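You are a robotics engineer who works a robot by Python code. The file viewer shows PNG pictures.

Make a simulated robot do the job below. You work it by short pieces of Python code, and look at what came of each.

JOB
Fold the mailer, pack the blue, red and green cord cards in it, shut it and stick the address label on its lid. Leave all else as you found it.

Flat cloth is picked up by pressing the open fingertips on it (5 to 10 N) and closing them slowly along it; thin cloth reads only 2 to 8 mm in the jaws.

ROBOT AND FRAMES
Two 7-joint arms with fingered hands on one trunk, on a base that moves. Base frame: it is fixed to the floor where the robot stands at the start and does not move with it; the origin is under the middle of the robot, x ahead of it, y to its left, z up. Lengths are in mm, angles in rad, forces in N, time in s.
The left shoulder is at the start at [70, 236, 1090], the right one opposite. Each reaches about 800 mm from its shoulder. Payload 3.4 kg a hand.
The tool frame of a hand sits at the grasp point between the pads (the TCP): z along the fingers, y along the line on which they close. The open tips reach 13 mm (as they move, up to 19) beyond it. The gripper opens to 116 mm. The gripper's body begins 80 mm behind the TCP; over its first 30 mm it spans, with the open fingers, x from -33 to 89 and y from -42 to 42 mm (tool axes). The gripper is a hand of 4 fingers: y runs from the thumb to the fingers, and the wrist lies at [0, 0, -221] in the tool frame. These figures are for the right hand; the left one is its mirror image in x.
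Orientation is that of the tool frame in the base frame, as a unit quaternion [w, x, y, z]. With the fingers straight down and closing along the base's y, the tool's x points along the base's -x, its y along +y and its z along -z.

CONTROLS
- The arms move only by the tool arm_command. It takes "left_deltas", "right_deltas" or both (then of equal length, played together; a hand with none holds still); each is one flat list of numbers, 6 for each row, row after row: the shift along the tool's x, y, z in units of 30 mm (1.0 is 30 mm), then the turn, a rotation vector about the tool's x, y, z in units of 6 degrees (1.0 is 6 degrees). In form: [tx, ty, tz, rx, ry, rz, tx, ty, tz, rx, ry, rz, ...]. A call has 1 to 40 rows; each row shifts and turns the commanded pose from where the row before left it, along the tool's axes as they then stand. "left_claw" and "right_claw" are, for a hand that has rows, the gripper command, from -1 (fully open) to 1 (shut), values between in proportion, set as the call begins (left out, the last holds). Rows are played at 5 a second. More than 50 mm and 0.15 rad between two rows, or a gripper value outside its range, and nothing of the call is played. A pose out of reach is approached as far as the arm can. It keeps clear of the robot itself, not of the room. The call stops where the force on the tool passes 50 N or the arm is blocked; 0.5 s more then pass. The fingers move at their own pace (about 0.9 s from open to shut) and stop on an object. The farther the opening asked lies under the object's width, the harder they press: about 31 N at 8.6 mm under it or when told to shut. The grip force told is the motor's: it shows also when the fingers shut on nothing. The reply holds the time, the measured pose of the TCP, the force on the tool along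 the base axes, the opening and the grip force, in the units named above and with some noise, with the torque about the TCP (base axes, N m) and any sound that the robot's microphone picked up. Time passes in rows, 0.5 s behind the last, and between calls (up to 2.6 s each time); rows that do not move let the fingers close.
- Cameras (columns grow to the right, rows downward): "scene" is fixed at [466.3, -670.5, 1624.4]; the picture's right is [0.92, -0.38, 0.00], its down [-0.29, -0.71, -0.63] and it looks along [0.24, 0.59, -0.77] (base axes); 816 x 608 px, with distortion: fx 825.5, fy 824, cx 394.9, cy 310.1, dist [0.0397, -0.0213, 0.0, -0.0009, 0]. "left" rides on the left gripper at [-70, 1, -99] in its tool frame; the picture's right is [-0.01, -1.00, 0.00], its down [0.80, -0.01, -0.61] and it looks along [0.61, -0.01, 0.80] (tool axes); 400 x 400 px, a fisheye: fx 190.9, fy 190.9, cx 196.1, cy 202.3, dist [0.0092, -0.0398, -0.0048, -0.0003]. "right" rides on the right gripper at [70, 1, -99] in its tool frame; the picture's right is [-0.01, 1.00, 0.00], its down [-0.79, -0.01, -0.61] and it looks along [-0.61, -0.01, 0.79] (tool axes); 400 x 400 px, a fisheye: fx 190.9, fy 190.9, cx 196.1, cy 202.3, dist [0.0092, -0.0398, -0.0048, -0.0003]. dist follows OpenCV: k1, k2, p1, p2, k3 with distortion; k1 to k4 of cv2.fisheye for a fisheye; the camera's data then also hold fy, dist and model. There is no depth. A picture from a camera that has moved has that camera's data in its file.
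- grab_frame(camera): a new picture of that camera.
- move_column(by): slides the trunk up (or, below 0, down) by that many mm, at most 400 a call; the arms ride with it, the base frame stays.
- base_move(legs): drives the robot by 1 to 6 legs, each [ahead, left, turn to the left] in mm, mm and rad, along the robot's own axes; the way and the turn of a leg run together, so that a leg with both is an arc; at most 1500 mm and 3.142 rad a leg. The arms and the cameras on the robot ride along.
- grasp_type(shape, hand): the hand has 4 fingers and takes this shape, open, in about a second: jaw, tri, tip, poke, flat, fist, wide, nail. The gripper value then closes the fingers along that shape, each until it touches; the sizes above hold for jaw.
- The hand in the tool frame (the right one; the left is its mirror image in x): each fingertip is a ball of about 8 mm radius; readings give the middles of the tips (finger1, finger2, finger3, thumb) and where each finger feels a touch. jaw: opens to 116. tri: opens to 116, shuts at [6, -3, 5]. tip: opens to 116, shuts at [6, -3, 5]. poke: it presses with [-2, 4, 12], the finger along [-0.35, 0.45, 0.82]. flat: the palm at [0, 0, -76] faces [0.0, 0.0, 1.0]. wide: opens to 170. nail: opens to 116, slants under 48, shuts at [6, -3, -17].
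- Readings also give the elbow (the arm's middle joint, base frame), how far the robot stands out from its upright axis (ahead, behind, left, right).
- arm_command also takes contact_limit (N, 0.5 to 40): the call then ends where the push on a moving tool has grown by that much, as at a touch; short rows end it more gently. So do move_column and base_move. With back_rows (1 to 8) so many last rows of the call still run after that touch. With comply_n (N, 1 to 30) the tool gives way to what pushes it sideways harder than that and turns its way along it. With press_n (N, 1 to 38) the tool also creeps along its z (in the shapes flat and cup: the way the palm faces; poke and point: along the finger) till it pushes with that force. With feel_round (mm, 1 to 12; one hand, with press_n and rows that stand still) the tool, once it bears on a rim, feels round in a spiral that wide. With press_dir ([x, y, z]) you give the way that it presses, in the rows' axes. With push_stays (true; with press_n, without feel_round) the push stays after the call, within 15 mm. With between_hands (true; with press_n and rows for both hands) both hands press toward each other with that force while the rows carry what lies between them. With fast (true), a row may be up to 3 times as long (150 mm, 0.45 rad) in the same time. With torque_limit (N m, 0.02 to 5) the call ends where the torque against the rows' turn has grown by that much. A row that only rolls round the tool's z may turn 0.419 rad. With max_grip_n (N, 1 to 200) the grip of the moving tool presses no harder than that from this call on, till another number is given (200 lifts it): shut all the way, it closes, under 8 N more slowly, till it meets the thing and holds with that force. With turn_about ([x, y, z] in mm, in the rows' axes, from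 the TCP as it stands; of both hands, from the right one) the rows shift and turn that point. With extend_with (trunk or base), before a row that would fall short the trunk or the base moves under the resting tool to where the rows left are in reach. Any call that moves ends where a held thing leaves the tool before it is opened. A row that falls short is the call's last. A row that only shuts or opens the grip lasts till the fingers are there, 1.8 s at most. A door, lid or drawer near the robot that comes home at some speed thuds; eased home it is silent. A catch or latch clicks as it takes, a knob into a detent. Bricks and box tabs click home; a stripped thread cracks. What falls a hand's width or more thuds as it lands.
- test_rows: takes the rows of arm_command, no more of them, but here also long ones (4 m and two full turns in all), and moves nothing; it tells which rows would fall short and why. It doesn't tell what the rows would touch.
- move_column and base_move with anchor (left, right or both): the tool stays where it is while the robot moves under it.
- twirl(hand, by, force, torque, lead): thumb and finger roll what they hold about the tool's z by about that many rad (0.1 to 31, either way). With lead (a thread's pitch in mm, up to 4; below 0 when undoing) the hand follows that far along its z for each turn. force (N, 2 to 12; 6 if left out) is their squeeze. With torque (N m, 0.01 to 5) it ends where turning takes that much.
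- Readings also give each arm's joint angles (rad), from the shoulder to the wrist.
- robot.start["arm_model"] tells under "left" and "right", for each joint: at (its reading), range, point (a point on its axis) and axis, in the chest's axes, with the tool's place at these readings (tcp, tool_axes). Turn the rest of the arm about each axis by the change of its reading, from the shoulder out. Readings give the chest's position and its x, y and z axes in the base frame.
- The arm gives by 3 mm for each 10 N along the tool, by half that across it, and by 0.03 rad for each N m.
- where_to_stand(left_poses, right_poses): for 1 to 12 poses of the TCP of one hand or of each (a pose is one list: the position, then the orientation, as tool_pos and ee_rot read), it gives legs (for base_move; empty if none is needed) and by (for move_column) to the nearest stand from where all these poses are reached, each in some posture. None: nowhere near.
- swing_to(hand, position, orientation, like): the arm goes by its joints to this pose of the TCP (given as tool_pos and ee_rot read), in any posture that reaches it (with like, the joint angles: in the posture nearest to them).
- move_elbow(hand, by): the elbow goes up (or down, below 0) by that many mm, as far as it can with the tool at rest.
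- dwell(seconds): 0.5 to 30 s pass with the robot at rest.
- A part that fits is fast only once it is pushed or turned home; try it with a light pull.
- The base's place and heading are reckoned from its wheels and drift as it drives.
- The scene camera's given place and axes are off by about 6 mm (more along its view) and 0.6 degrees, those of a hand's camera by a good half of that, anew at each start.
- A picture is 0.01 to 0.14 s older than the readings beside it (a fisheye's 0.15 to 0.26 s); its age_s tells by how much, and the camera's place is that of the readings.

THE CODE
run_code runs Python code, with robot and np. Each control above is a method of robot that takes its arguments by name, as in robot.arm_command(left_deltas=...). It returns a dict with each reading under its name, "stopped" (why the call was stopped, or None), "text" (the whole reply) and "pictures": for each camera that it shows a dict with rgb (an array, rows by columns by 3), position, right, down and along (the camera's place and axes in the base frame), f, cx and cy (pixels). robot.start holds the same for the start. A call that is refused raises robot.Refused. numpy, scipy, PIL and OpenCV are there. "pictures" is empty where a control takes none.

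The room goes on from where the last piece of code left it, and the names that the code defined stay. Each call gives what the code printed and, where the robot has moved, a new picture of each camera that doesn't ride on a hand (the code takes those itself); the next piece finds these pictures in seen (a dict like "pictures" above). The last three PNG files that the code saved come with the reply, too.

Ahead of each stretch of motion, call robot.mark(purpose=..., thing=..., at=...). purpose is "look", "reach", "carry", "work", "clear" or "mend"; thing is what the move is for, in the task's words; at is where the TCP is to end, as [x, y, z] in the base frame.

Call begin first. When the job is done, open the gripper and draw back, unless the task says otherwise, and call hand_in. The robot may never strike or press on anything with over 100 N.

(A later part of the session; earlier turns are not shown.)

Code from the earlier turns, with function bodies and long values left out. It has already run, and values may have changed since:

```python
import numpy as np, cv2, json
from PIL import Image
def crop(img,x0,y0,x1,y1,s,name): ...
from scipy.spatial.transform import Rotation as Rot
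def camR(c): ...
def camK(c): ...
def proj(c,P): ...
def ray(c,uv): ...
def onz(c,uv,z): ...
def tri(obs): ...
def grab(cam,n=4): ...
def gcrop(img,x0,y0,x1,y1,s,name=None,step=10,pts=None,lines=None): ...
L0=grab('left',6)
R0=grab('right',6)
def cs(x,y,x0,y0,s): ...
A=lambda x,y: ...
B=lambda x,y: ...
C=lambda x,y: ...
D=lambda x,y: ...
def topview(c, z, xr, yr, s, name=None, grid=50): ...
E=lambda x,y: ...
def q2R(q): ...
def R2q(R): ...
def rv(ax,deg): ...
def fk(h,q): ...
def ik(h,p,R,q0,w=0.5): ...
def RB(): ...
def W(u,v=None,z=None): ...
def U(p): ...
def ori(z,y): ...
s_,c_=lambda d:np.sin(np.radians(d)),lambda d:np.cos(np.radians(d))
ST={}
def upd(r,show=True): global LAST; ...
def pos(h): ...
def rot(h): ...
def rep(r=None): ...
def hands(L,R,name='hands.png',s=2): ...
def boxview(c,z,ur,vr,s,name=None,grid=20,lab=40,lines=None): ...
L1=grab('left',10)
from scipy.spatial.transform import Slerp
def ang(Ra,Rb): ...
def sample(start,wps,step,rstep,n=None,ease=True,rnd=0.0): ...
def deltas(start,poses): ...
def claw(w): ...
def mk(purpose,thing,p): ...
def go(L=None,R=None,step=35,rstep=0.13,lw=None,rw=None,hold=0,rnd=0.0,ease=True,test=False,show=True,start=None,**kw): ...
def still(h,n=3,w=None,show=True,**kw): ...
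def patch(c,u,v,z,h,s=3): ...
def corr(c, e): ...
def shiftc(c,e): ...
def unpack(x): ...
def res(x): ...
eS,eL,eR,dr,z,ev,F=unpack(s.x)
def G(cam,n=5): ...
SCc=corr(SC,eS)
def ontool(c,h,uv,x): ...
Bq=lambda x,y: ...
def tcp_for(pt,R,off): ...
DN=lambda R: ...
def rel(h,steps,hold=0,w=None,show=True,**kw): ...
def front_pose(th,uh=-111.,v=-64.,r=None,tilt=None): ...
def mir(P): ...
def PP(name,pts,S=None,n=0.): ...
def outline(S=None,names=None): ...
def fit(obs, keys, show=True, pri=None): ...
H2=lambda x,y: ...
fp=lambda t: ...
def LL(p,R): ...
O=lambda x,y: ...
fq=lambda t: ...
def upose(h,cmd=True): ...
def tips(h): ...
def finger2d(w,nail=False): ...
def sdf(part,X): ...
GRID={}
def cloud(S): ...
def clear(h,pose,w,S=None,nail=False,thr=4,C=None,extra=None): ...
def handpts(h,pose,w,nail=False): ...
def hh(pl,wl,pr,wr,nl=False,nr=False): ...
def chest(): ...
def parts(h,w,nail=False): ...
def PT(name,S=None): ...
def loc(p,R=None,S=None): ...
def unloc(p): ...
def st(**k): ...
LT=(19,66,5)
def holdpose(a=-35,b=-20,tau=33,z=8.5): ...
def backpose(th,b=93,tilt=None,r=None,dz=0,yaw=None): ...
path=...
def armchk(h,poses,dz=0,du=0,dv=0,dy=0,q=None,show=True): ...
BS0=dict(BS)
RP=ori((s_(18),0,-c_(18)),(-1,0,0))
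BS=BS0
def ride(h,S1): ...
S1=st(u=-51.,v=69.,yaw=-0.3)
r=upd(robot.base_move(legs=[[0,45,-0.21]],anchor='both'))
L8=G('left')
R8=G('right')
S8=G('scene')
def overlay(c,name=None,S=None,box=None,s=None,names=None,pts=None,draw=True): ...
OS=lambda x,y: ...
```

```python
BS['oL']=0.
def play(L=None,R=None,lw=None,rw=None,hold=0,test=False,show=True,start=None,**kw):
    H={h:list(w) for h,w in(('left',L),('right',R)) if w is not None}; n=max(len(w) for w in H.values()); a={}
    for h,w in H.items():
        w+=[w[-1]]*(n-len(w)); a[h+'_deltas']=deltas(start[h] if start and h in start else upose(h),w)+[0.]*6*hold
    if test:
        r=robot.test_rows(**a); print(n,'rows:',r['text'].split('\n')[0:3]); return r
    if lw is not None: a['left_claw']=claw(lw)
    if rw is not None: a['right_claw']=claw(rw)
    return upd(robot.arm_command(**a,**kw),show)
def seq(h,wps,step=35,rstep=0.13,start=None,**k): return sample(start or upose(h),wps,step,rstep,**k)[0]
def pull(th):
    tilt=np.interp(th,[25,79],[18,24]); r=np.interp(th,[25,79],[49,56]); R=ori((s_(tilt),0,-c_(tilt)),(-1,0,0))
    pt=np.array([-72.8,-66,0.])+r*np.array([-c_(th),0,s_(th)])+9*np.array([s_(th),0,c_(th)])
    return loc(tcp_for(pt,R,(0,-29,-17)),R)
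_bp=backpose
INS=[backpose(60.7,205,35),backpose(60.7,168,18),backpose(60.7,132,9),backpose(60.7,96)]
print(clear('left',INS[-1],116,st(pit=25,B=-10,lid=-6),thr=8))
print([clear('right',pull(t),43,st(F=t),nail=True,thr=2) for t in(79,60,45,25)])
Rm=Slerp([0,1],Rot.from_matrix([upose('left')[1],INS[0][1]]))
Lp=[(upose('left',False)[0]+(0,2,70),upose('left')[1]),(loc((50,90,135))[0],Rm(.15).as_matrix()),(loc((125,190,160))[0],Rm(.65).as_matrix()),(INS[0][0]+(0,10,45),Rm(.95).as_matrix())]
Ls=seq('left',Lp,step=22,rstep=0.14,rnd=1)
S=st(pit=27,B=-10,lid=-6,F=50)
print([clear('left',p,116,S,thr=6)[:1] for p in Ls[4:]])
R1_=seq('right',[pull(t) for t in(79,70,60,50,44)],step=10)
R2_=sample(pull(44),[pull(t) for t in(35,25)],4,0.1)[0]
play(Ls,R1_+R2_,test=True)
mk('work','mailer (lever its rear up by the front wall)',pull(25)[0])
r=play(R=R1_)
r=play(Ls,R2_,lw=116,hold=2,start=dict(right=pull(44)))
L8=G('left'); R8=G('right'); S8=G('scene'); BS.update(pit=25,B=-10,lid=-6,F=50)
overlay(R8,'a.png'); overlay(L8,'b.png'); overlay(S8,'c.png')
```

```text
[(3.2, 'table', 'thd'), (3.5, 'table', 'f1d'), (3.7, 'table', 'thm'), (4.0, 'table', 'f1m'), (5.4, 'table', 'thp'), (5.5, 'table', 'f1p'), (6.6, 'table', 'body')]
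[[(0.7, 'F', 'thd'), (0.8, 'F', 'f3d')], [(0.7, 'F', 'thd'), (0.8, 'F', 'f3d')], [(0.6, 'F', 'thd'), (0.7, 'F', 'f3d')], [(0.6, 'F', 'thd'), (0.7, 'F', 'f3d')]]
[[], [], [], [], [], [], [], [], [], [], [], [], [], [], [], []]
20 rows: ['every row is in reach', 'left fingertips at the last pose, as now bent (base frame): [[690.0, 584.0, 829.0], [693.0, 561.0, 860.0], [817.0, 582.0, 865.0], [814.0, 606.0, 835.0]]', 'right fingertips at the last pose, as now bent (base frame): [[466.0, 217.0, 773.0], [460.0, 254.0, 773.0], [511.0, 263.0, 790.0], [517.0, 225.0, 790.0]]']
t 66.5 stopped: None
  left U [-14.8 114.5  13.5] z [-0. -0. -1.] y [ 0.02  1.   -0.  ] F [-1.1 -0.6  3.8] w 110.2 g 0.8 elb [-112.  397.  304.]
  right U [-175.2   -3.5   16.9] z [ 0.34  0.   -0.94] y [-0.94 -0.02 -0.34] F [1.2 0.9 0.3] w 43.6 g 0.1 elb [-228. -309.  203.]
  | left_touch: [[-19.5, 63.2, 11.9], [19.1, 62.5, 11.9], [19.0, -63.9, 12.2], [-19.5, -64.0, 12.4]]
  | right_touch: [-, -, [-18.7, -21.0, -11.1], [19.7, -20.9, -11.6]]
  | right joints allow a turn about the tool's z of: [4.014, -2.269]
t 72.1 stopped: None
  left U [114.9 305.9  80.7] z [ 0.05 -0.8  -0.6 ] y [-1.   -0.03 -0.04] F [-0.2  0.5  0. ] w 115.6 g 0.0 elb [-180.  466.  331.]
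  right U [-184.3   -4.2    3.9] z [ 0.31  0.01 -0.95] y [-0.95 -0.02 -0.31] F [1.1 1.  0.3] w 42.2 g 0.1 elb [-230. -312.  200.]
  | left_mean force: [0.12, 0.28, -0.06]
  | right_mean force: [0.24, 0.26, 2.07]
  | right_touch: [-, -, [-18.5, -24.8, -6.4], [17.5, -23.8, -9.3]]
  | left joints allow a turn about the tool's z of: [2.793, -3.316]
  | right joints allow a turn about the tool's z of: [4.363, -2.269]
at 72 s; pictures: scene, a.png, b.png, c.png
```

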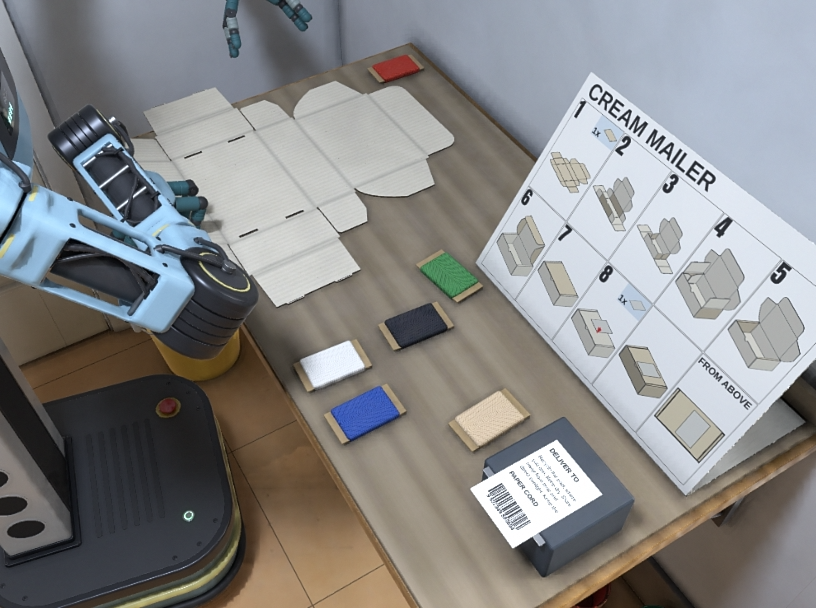

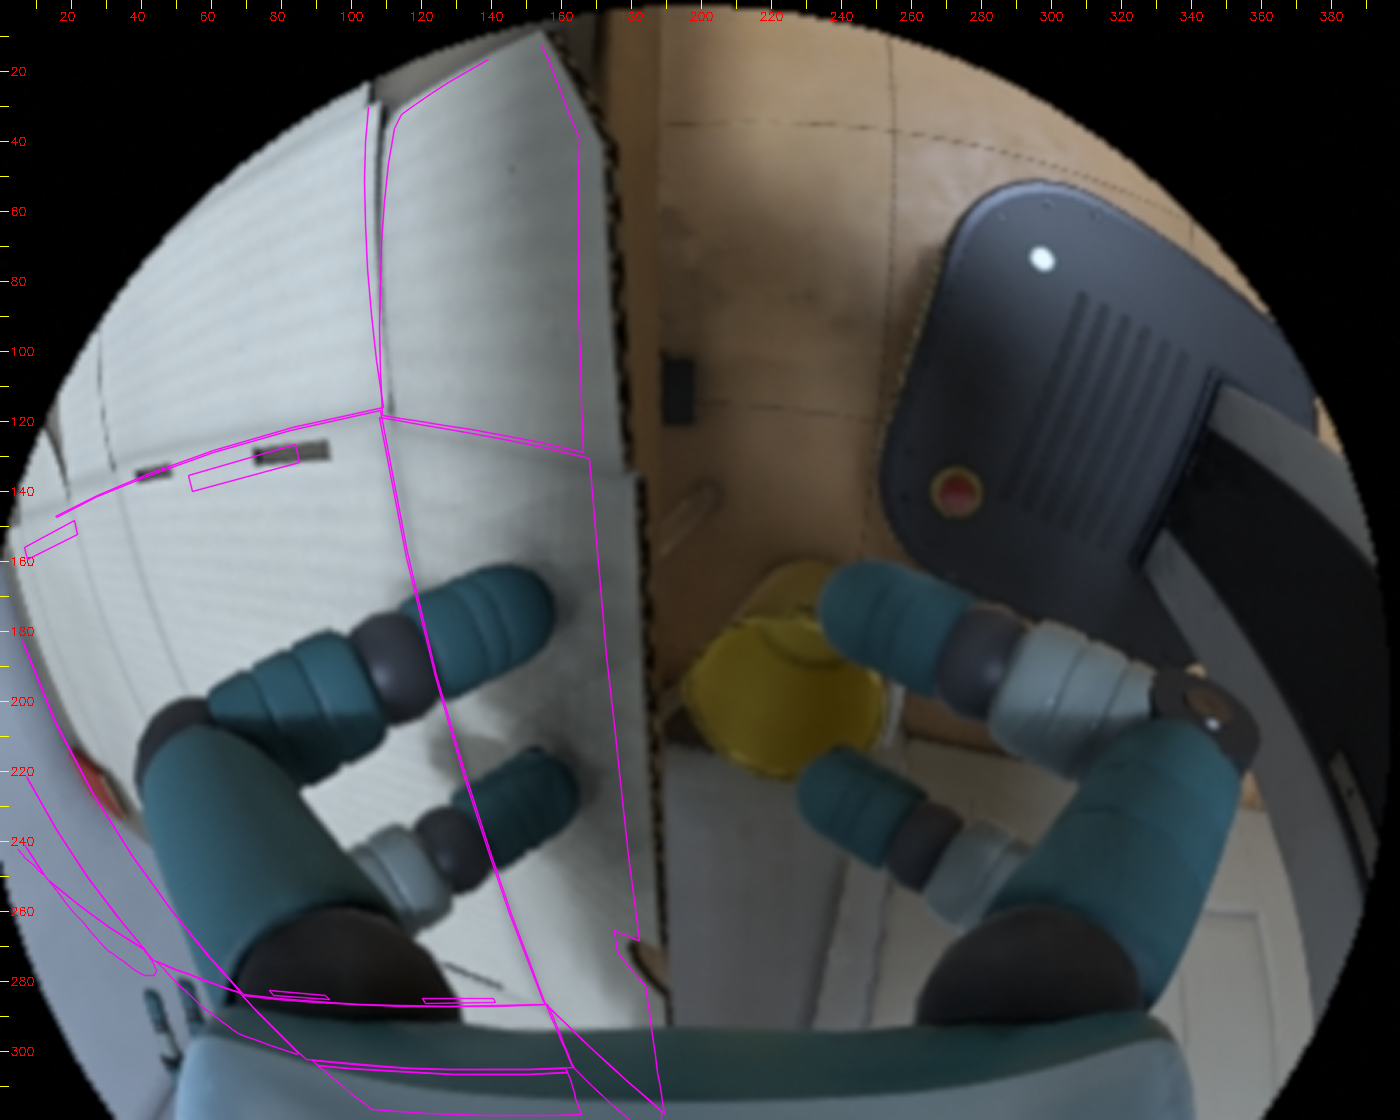

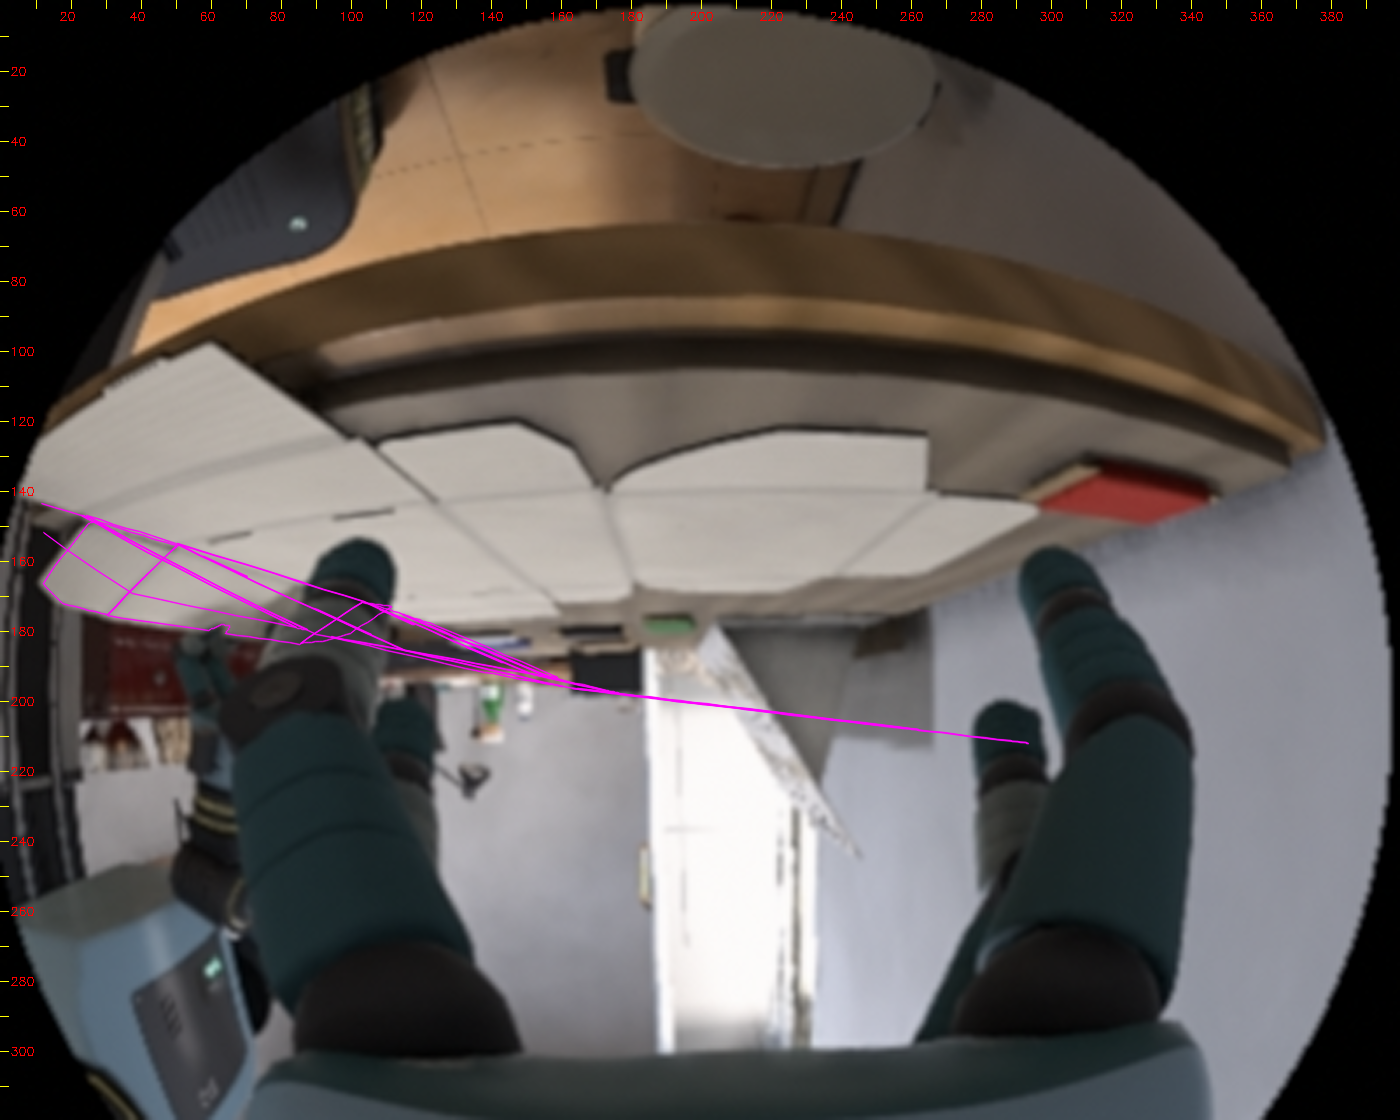

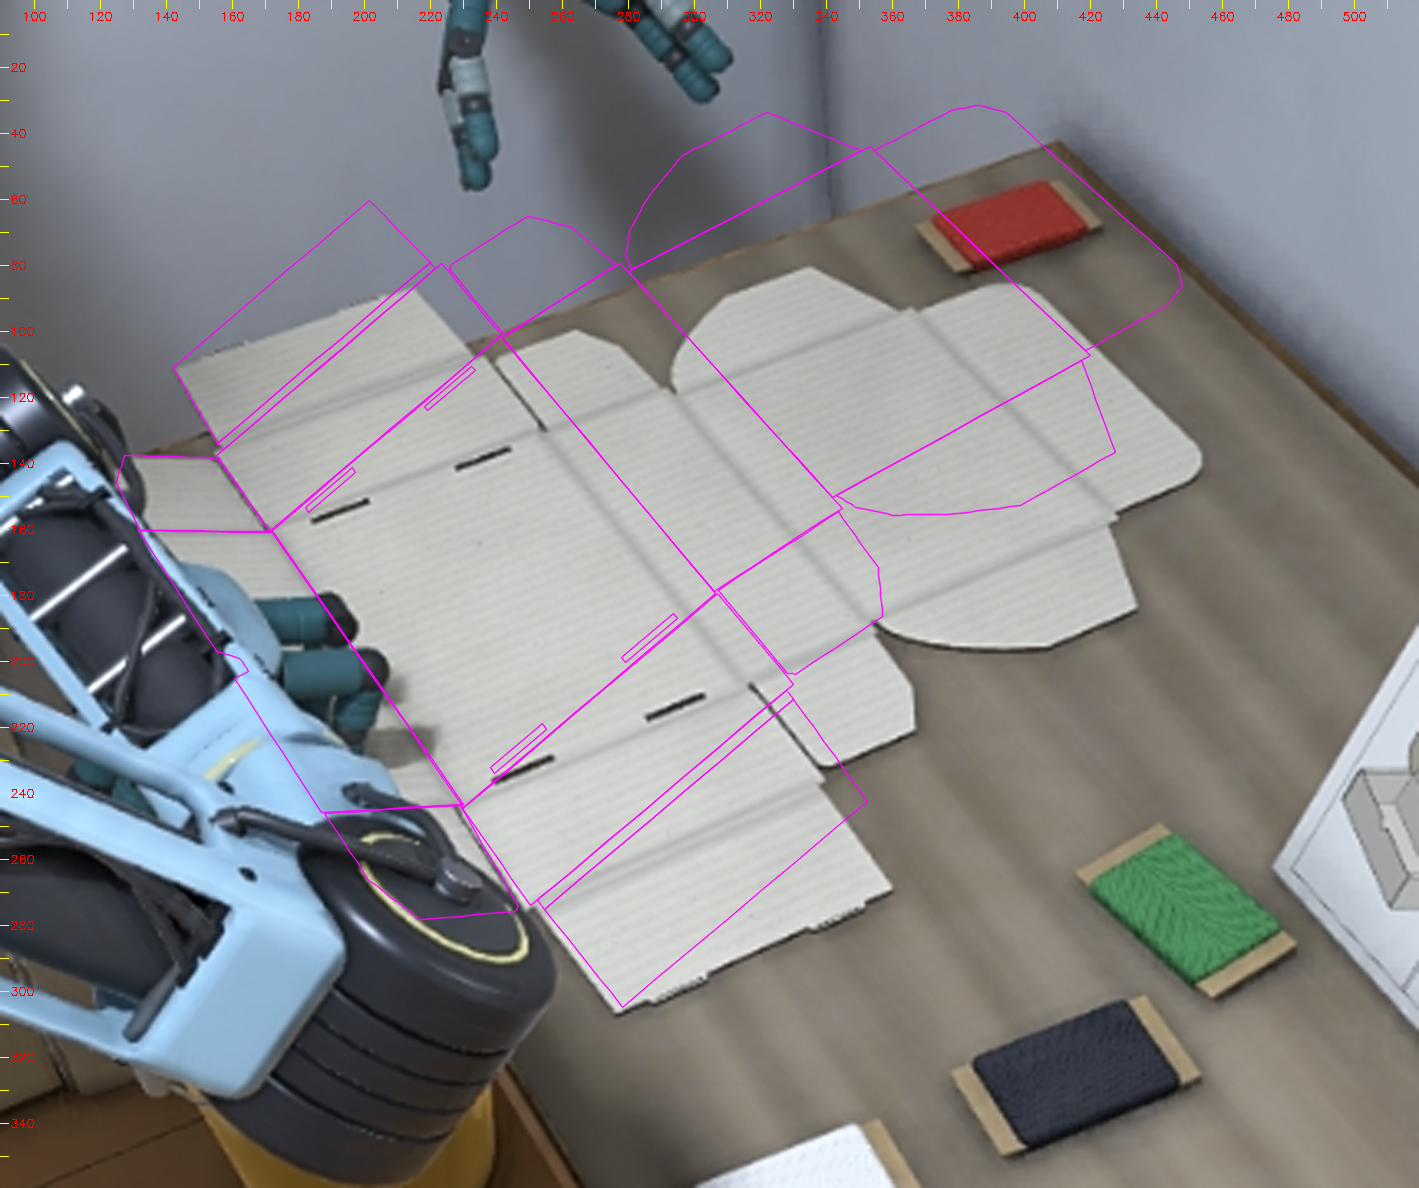

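```python
BS.update(pit=0,B=0,lid=0,F=22)
fit([(R8,O(292,453),'base',(-37.8,-104.8)),(R8,O(153,472),'base',(37.8,-104.8)),(R8,O(391,414),'base',(-73,-109)),(R8,O(637,473),'F',(-139.7,-108.5)),(R8,O(474,976),'base',(-37.8,104.8)),(L8,O(364,515),'base',(37.8,104.8)),(L8,O(926,435),'wL',(253,159.5)),(L8,O(212,343),'iL',(66,253.5))],['u','v','yaw','F'])
def pinchF(th,tilt,b=-55,r=50,dz=0,da=0):
    R=ori((s_(tilt),0,-c_(tilt)),(-1,0,0)); pt=np.array([-72.8+da,b,dz])+r*np.array([-c_(th),0,s_(th)])
    return loc(tcp_for(pt,R,(0,0,-17)),R)
wp=[pinchF(36,27,-62,55),pinchF(45,36)]
print([clear('right',p,43,st(F=f),nail=True,thr=3) for p,f in zip(wp,(40,45))])
armchk('right',wp+[pinchF(45,36,dz=110,da=15)])
go(R=wp+[pinchF(45,36,dz=110,da=15)],step=10,test=True)
mk('mend','mailer front wall',wp[-1][0])
r=go(R=wp,step=8,rstep=0.08,hold=2)
R8=G('right'); BS['F']=45; overlay(R8,'a.png')
```

```text
{'u': -53.6, 'v': 65.3, 'yaw': 0.9, 'F': 23.2} [1.3 1.4 1.7 0.3 1.8 2.5 1.  1.9]
[[], []]
  e 0.0 [ 0.87  0.25 -1.79  2.18  0.32 -1.74 -1.45] elb [-224. -302.  206.] wr [-263.    0.  214.]
  e 0.0 [ 0.88  0.2  -1.88  2.16  0.15 -1.76 -1.39] elb [-220. -292.  206.] wr [-281.    7.  201.]
  e 0.0 [ 0.98  0.14 -1.6   2.32  0.39 -2.   -1.5 ] elb [-194. -279.  233.] wr [-266.    7.  311.]
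17 rows: right hand would fall short: row 6, 7, 8, 9, 10, 11, 12, 13, 14, 15, 16, 17 (row 6: the arm would meet the robot's body; short by 6.0 mm and 0.0 rad; another posture of the arm reaches the last pose; with extend_with the robot looks for a place from which the rows are in reach)
right fingertips at the last pose, as now bent (base frame): [[513.0, 237.0, 891.0], [507.0, 275.0, 891.0], [551.0, 281.0, 923.0], [556.0, 244.0, 923.0]]
t 74.5 stopped: None
  left U [114.9 305.9  80.8] z [ 0.05 -0.8  -0.6 ] y [-1.   -0.03 -0.04] F [-0.5  0.4 -0.3] w 115.6 g 0.0 elb [-178.  465.  328.]
  right U [-152.6   10.    20.8] z [ 0.58  0.01 -0.81] y [-0.81 -0.02 -0.58] F [ 0.5 -0.5  0.4] w 43.5 g 0.1 elb [-221. -292.  207.]
  | left_mean force: [0.27, 0.06, -0.12]
  | right_mean force: [-0.04, -0.09, 0.25]
  | right joints allow a turn about the tool's z of: [4.887, -2.443]
at 75 s; pictures: scene, a.png
```

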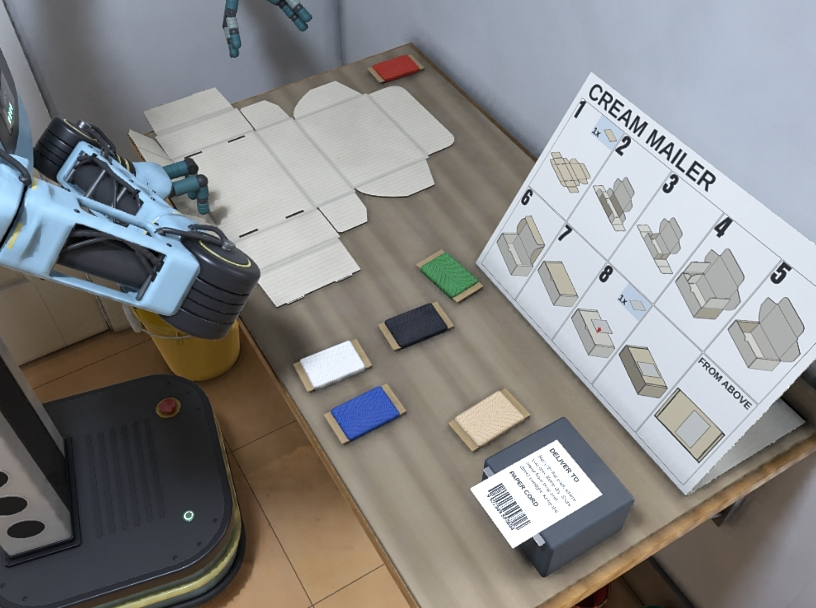

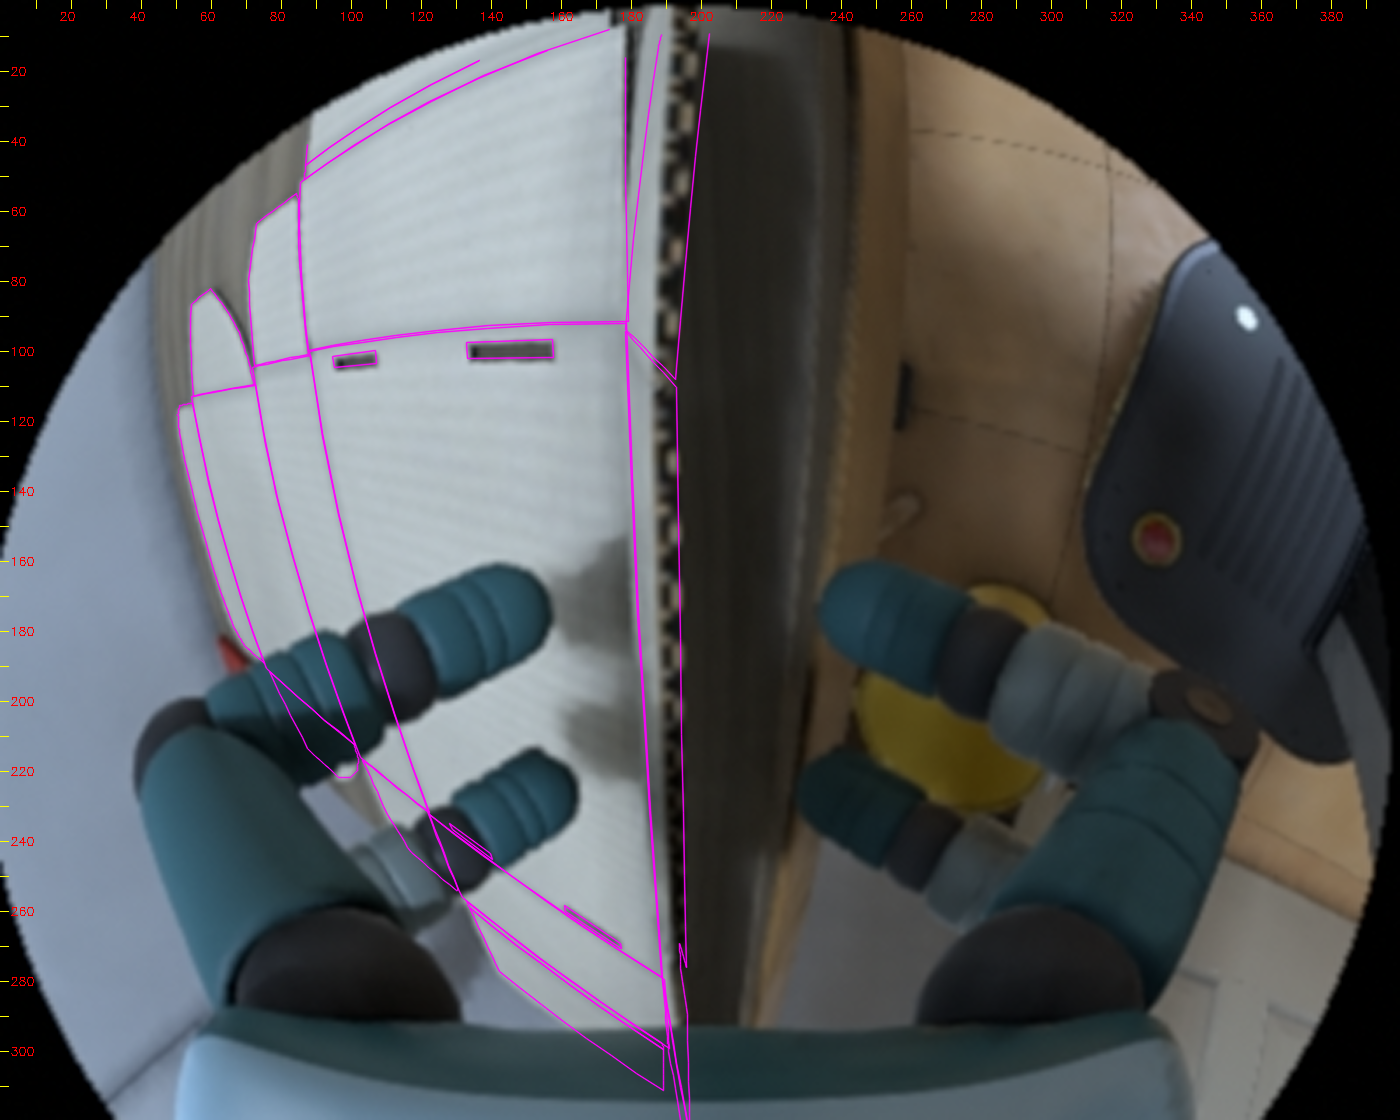

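```python
BS['F']=46.5; BS['eFR']=-2
TAB=np.array([(u,v,-1.) for u in np.arange(-163,368,4) for v in np.r_[np.arange(259,200,-3),np.arange(198,-720,-8)]])
BS0=dict(BS); SB=st(u=-101.,v=134.,yaw=20.)
def backpose(th,b=99,dz=0):
    roll=np.interp(th,[22,70,150],[0,48,108]); tilt=np.interp(th,[0,60],[0,2])
    r=np.interp(th,[0,22,70,150],[60,57,57,55])
    R=rv((1,0,0),tilt)@rv((0,-1,0),roll)@ori((0,-1,0),(-1,0,0))
    pt=np.array([72.8+r*c_(th)+9*s_(th),b,r*s_(th)-9*c_(th)+dz])
    return loc(tcp_for(pt,R,LT),R)
def holdpose(a=-35,b=-30,tau=35,z=8.5):
    R=ori((s_(tau),0,-c_(tau)),(0,1,0)); return loc(tcp_for((a,b,z),R,(19,0,5)),R)
H0=holdpose(z=24); Hup=holdpose(a=-25,z=85,tau=20)
BS.update(SB)
print('wait',backpose(0,dz=-18)[0],clear('left',backpose(0,dz=-18),116,thr=8))
for th in(0,15,30,45,60,90,120,150): print(th,clear('left',backpose(th),116,st(B=th,lid=-3),thr=3.5))
for th,ld in((120,0),(150,-25),(150,-32)): print(th,ld,[x for x in clear('right',holdpose(),114,st(B=th,lid=ld),thr=3) if x[1] not in('base','table')],hh(backpose(th),116,holdpose(),114))
LW=backpose(0,dz=-18); Lpath=[(LW[0]+(-5,25,70),Slerp([0,1],Rot.from_matrix([upose('left')[1],LW[1]]))(.6).as_matrix()),LW]
arc=[backpose(t) for t in(0,30,60,90,120,150)]
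for dz in(0,-50): print(dz); armchk('left',Lpath+arc,dz=dz); armchk('right',[H0,holdpose()],dz=dz)
H1=holdpose()
print('red card gap',min(np.linalg.norm(np.clip(p[:2],(262,177),(350,232))-p[:2]) for p in PP('T',GRID['T'])))
BS.update(BS0)
Rw=[pinchF(50,18,dz=45,da=-4,r=52),Hup,H0,H1]
go(R=Rw,test=True,step=25); go(L=Lpath+arc,test=True,step=25)
```

```text
wait [ 50.24079811 299.72163705 -46.        ] []
0 [(-8.0, 'wL', 'f3p'), (-7.5, 'wL', 'f3m'), (-6.4, 'wL', 'f3d'), (-6.3, 'lid', 'f3d'), (-1.4, 'eBL', 'f2m'), (0.1, 'B', 'f2d'), (0.1, 'eBL', 'f2d'), (2.1, 'eBL', 'f2p'), (2.8, 'B', 'f2m'), (3.1, 'lid', 'f2d')]
15 [(-0.6, 'eBL', 'f2m'), (0.3, 'B', 'f2d'), (0.5, 'eBL', 'f2d'), (2.8, 'eBL', 'f2p'), (3.3, 'B', 'f2m')]
30 [(-0.3, 'eBL', 'f2m'), (0.2, 'B', 'f2d'), (0.7, 'eBL', 'f2d'), (3.3, 'eBL', 'f2p'), (3.5, 'B', 'f2m')]
45 [(-0.4, 'eBL', 'f2m'), (0.2, 'B', 'f2d'), (0.6, 'eBL', 'f2d'), (3.3, 'eBL', 'f2p'), (3.4, 'B', 'f2m')]
60 [(-0.4, 'eBL', 'f2m'), (0.2, 'B', 'f2d'), (0.6, 'eBL', 'f2d'), (3.4, 'B', 'f2m')]
90 [(0.1, 'B', 'f2d'), (0.3, 'eBL', 'f2m'), (1.0, 'eBL', 'f2d')]
120 [(0.1, 'B', 'f2d'), (1.0, 'eBL', 'f2m'), (1.2, 'eBL', 'f2d')]
150 [(0.2, 'B', 'f2d'), (1.5, 'eBL', 'f2d'), (1.5, 'eBL', 'f2m')]
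120 0 [] (72.3, 'f2d')
150 -25 [(-6.0, 'T', 'wrist'), (-5.5, 'lid', 'bbox'), (1.7, 'T', 'neck'), (2.7, 'T', 'body'), (2.7, 'lid', 'body')] (56.4, 'f2d')
150 -32 [(-3.6, 'lid', 'bbox')] (56.4, 'f2d')
0
  e 0.0 [ 0.45  1.28 -1.24  1.07  0.04  1.31 -0.81] elb [-215.  479.  295.] wr [ -5. 533.  80.]
  e 4.3 [ 0.45  0.68 -1.24  0.2   0.18  1.72 -0.88] elb [-182.  366.  183.] wr [-29. 506. -41.]
  e 0.0 [ 0.41  0.85 -1.22  0.51  0.21  1.6  -0.9 ] elb [-195.  406.  204.] wr [-25. 508. -28.]
  e 0.0 [ 0.33  1.11 -1.19  0.94  0.25  1.41 -1.05] elb [-216.  457.  251.] wr [-29. 507.  15.]
  e 0.0 [ 0.24  1.41 -1.15  1.37  0.36  1.25 -1.63] elb [-237.  495.  319.] wr [-49. 498.  78.]
  e 0.0 [ 0.21  1.62 -1.22  1.68  0.49  1.2  -2.21] elb [-251.  507.  373.] wr [-91. 482. 115.]
  e 0.0 [ 0.2   1.73 -1.33  1.88  0.56  1.18 -2.77] elb [-260.  509.  401.] wr [-139.  464.  125.]
  e 0.5 [ 1.52  1.92 -2.57  1.97  0.19  1.05 -3.  ] elb [-344.  514.  364.] wr [-186.  447.  113.]
  e 0.0 [ 0.49  0.11 -1.38  1.96 -0.06 -1.7  -0.38] elb [-284. -251.  147.] wr [-202.   33.  220.]
  e 0.0 [ 0.5   0.07 -1.51  1.92 -0.01 -1.54 -0.54] elb [-281. -240.  147.] wr [-231.   55.  205.]
-50
  e 0.0 [ 0.6   1.45 -1.38  1.27  0.09  1.25 -0.77] elb [-226.  495.  287.] wr [ -5. 533.  80.]
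  e 0.0 [ 0.42  1.06 -1.32  0.84  0.32  1.47 -0.93] elb [-204.  446.  193.] wr [-25. 508. -46.]
  e 0.0 [ 0.41  1.14 -1.31  0.96  0.33  1.42 -0.93] elb [-210.  460.  210.] wr [-25. 508. -28.]
  e 0.0 [ 0.4   1.32 -1.28  1.21  0.35  1.32 -1.06] elb [-223.  484.  250.] wr [-29. 507.  15.]
  e 0.0 [ 0.4   1.57 -1.28  1.55  0.42  1.21 -1.61] elb [-245.  505.  312.] wr [-49. 498.  78.]
  e 0.0 [ 0.44  1.77 -1.37  1.83  0.49  1.17 -2.14] elb [-269.  510.  360.] wr [-91. 482. 115.]
  e 0.0 [ 0.48  1.89 -1.51  2.02  0.51  1.14 -2.66] elb [-289.  509.  387.] wr [-139.  464.  125.]
  e 0.0 [ 1.08  1.98 -2.11  2.13  0.28  1.05 -3.  ] elb [-347.  513.  362.] wr [-186.  447.  112.]
  e 0.0 [ 0.51  0.05 -1.31  2.04 -0.04 -1.84 -0.46] elb [-275. -238.  101.] wr [-202.   33.  220.]
  e 0.0 [ 0.52  0.02 -1.44  2.02  0.03 -1.69 -0.6 ] elb [-274. -229.  101.] wr [-231.   55.  205.]
red card gap 14.564074010615343
21 rows: right hand would fall short: row 1, 2, 3 (row 1: the arm would meet the robot's body; short by 8.0 mm and 0.052 rad; another posture of the arm reaches the last pose; with extend_with the robot looks for a place from which the rows are in reach)
right fingertips at the last pose, as now bent (base frame): [[520.0, 363.0, 789.0], [547.0, 378.0, 811.0], [572.0, 330.0, 811.0], [545.0, 315.0, 789.0]]
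24 rows: every row is in reach
left fingertips at the last pose, as now bent (base frame): [[573.0, 505.0, 810.0], [541.0, 489.0, 798.0], [507.0, 465.0, 924.0], [539.0, 482.0, 935.0]]
at 75 s; pictures: scene
```

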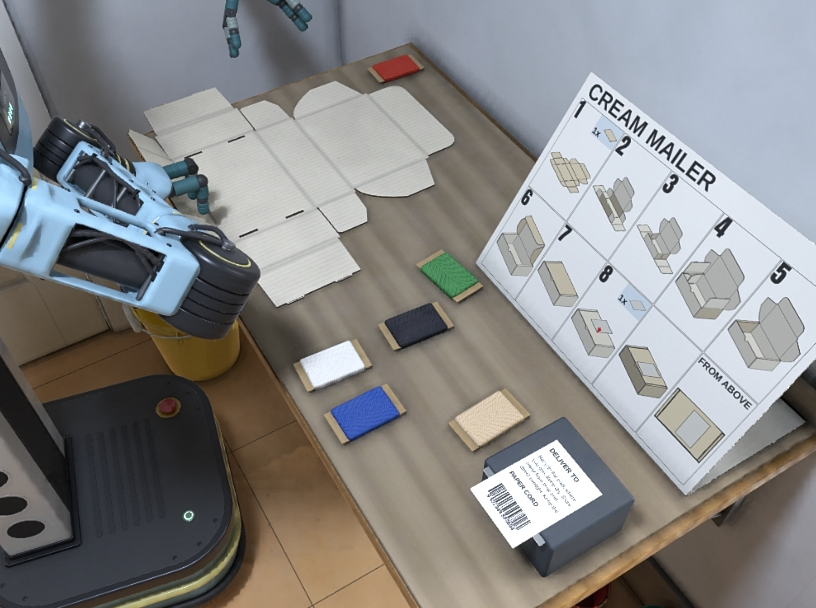

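```python
for uv in[(339,5),(341,60)]:
    d=RB().T@ray(SCc,uv); o=U(SCc['position']); print([(u,(o+d*(u-o[0])/d[0]).round()[1:]) for u in(367,380,400)])
L1c=corr(L1,eL); L0c=corr(L0,eL); R0c=corr(R0,eR)
a=boxview(L0c,-763,(-700,400),(200,800),1.0,grid=50,lab=100); b=boxview(R0c,-763,(-700,400),(200,800),1.0,grid=50,lab=100); c=boxview(SCc,-763,(-700,400),(200,800),1.0,grid=50,lab=100)
Image.fromarray(np.hstack([a,b,c])).save('a.png')
for first in([pinchF(48,20,dz=8,r=52),pinchF(50,14,dz=45,da=-2,r=52)],):
    Rw=first+[Hup,H0,H1]; go(R=Rw,test=True,step=25)
    print([clear('right',p,60,nail=True,thr=2)[:1] for p in seq('right',Rw,step=25)])
```

```text
[(367, array([540., -61.])), (380, array([567., -78.])), (400, array([ 608., -104.]))]
[(367, array([ 549., -197.])), (380, array([ 576., -216.])), (400, array([ 617., -247.]))]
23 rows: every row is in reach
right fingertips at the last pose, as now bent (base frame): [[520.0, 363.0, 789.0], [547.0, 378.0, 811.0], [572.0, 330.0, 811.0], [545.0, 315.0, 789.0]]
[[], [], [], [], [], [], [(1.8, 'F', 'f1d')], [], [], [], [], [], [], [], [], [], [], [], [], [], [], [(-2.4, 'F', 'f1d')], [(-9.2, 'F', 'f1m')]]
at 75 s; pictures: scene, a.png
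```

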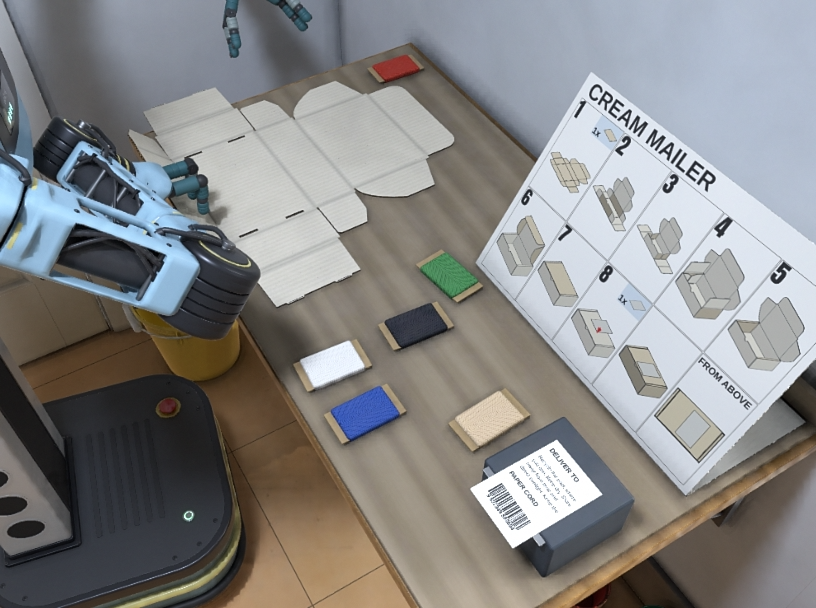

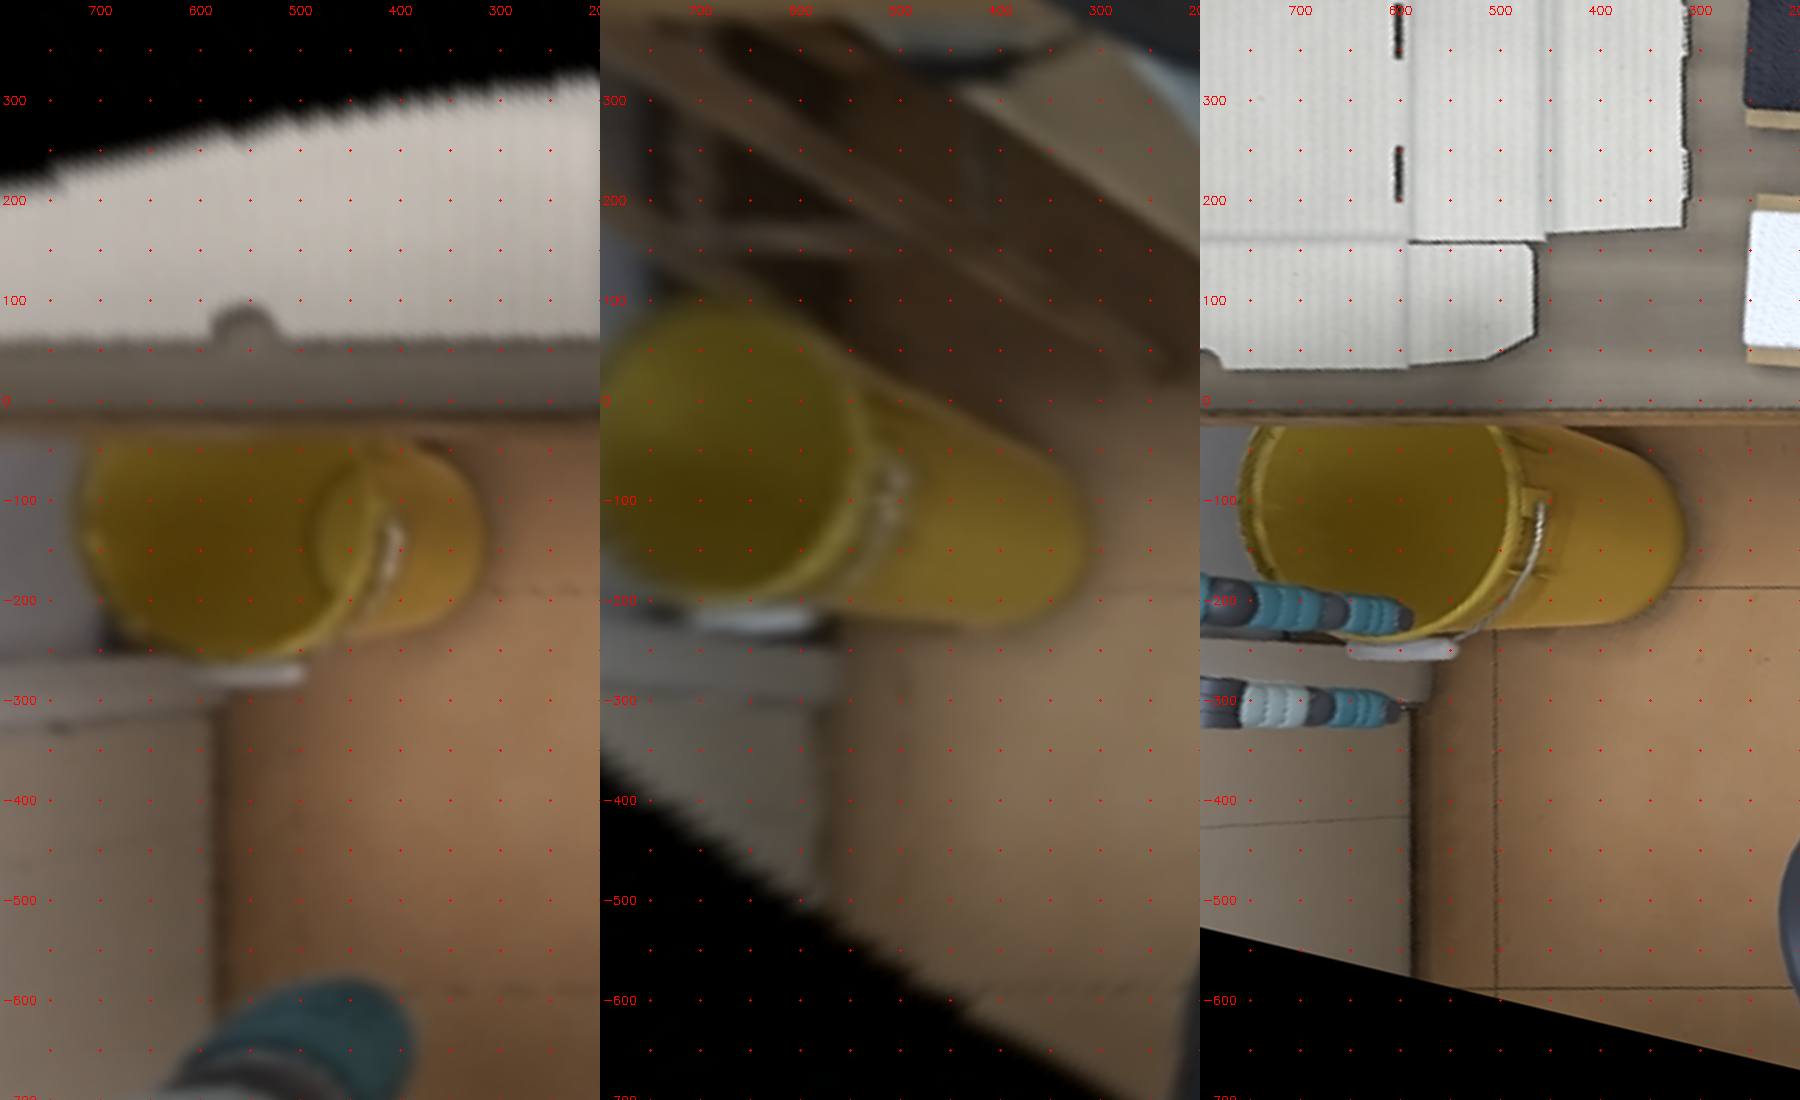

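```python
BS0=dict(BS); BS.update(SB)
def backpose(th,b=99,dz=0):
    roll=np.interp(th,[22,70,150],[0,45,95]); tilt=np.interp(th,[0,60],[0,2])
    r=np.interp(th,[0,22,70,150],[60,57,57,53])
    R=rv((1,0,0),tilt)@rv((0,-1,0),roll)@ori((0,-1,0),(-1,0,0))
    pt=np.array([72.8+r*c_(th)+9*s_(th),b,r*s_(th)-9*c_(th)+dz])
    return loc(tcp_for(pt,R,LT),R)
LW=backpose(0,dz=-14)
Rm=Slerp([0,1],Rot.from_matrix([upose('left')[1],LW[1]]))
Lpath=[(LW[0]+(10,5,35),Rm(.45).as_matrix()),LW]
arc=[backpose(t) for t in(0,30,60,90,120,150)]
for k in(dict(dv=-45,dy=-4,dz=-50,du=0),):
    print(k); armchk('left',Lpath+arc,**k); armchk('right',[H0,holdpose()],**k)
BS.update(BS0)
print([clear('left',p,116,thr=8)[:1] for p in seq('left',Lpath,step=20)])
```

```text
{'dv': -45, 'dy': -4, 'dz': -50, 'du': 0}
  e 0.0 [ 0.53  1.41 -1.36  1.05  0.05  1.35 -0.8 ] elb [-192.  431.  275.] wr [ 20. 508.  70.]
  e 0.0 [ 0.31  1.05 -1.24  0.6   0.35  1.67 -0.9 ] elb [-188.  387.  186.] wr [-25. 508. -42.]
  e 0.0 [ 0.29  1.14 -1.23  0.74  0.37  1.62 -0.91] elb [-193.  401.  204.] wr [-25. 508. -28.]
  e 0.0 [ 0.25  1.35 -1.22  1.04  0.42  1.51 -1.07] elb [-204.  430.  252.] wr [-29. 506.  14.]
  e 0.0 [ 0.24  1.62 -1.27  1.4   0.52  1.42 -1.62] elb [-219.  448.  324.] wr [-49. 498.  76.]
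  e 0.0 [ 0.27  1.82 -1.38  1.66  0.58  1.4  -2.11] elb [-235.  451.  373.] wr [-86. 484. 109.]
  e 0.0 [ 0.3   1.92 -1.5   1.85  0.59  1.38 -2.55] elb [-249.  449.  399.] wr [-129.  468.  119.]
  e 0.0 [ 0.34  1.94 -1.64  1.94  0.57  1.37 -3.  ] elb [-257.  450.  402.] wr [-170.  453.  110.]
  e 0.0 [ 0.53 -0.15 -1.38  1.84 -0.06 -1.81 -0.45] elb [-280. -240.  109.] wr [-202.   33.  220.]
  e 0.0 [ 0.53 -0.18 -1.49  1.81  0.02 -1.65 -0.6 ] elb [-281. -231.  110.] wr [-231.   55.  205.]
[[], [], [], [(-1.0, 'iL', 'f1d')], [(-8.6, 'iL', 'f1m')], [(-0.1, 'iL', 'f2d')], [(-7.7, 'iL', 'f2d')], [(-7.4, 'iL', 'f2p')], [(4.9, 'iL', 'f2p')], []]
at 75 s; pictures: none, as the robot has not moved
```

```python
Rw=[pinchF(48,20,dz=8,r=52),pinchF(50,14,dz=52,da=-3,r=52),holdpose(a=-25,z=92,tau=20),holdpose(z=26)]
Rs=seq('right',Rw,step=25,rstep=0.14,rnd=0.5)
print([clear('right',p,116 if i>1 else 70,thr=2)[:1] for i,p in enumerate(Rs)])
mk('reach','mailer base (hold down)',Rw[-1][0])
r=play(R=Rs[:5])
r=play(R=Rs[5:],rw=116,start=dict(right=Rs[4]))
mk('reach','mailer back wall',U(pos('left')))
r=upd(robot.base_move(legs=[[6,-30,-0.05]],anchor='both'))
r=upd(robot.move_column(by=-45,anchor='both'))
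print(r['robot x, y, heading'],U(chest()[0]),r['left_joint angles'],r['right_joint angles'])
L8=G('left'); R8=G('right'); S8=G('scene')
overlay(R8,'a.png'); overlay(L8,'b.png'); overlay(S8,'c.png')
```

```text
[[], [], [], [], [], [], [], [], [], [], [], [], [], [], [], [], [], [], []]
t 76.1 stopped: None
  left U [114.9 305.9  80.8] z [ 0.05 -0.8  -0.6 ] y [-1.   -0.03 -0.04] F [ 0.3  0.1 -0.7] w 115.6 g 0.1 elb [-179.  467.  329.]
  right U [-151.     9.7   78.1] z [ 0.24  0.01 -0.97] y [-0.97  0.08 -0.24] F [-0.8  0.  -1.2] w 43.3 g 0.1 elb [-199. -291.  231.]
  | right joints allow a turn about the tool's z of: [4.712, -1.92]
t 79.4 stopped: None
  left U [114.9 306.   80.8] z [ 0.05 -0.8  -0.6 ] y [-1.   -0.03 -0.04] F [ 0.2  0.2 -0.3] w 115.6 g 0.1 elb [-183.  468.  330.]
  right U [-75.   34.8  40.9] z [ 0.57  0.   -0.82] y [-0.  1.  0.] F [ 0.  0. -1.] w 115.5 g 0.0 elb [-231. -273.  190.]
  | right joints allow a turn about the tool's z of: [2.793, -3.84]
t 80.8 stopped: None
  left U [115.8 306.   81.9] z [ 0.05 -0.79 -0.61] y [-1.   -0.04 -0.04] F [-0.2  0.1  0.1] w 115.6 g 0.0 elb [-177.  436.  338.]
  right U [-75.1  35.8  42.1] z [ 0.57  0.01 -0.82] y [-0.01  1.    0.01] F [-0.5 -0.3  0.1] w 115.5 g 0.0 elb [-237. -271.  191.]
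t 82.2 stopped: None
  left U [115.7 305.9  82.2] z [ 0.06 -0.79 -0.61] y [-1.   -0.04 -0.04] F [ 0.7  0.  -0.6] w 115.6 g 0.1 elb [-188.  444.  313.]
  right U [-74.7  35.   42.1] z [ 0.57  0.01 -0.82] y [-0.01  1.    0.01] F [-0.3 -0.1  1. ] w 115.5 g 0.0 elb [-227. -266.  160.]
[244.6, 197.5, -0.121] [-434.64367166   -9.64658965  345.1       ] [0.927, 1.428, -1.246, 1.166, -0.574, 1.346, -0.295] [0.81, -0.052, -1.532, 1.894, 0.222, -1.789, -0.169]
at 82 s; pictures: scene, a.png, b.png, c.png
```

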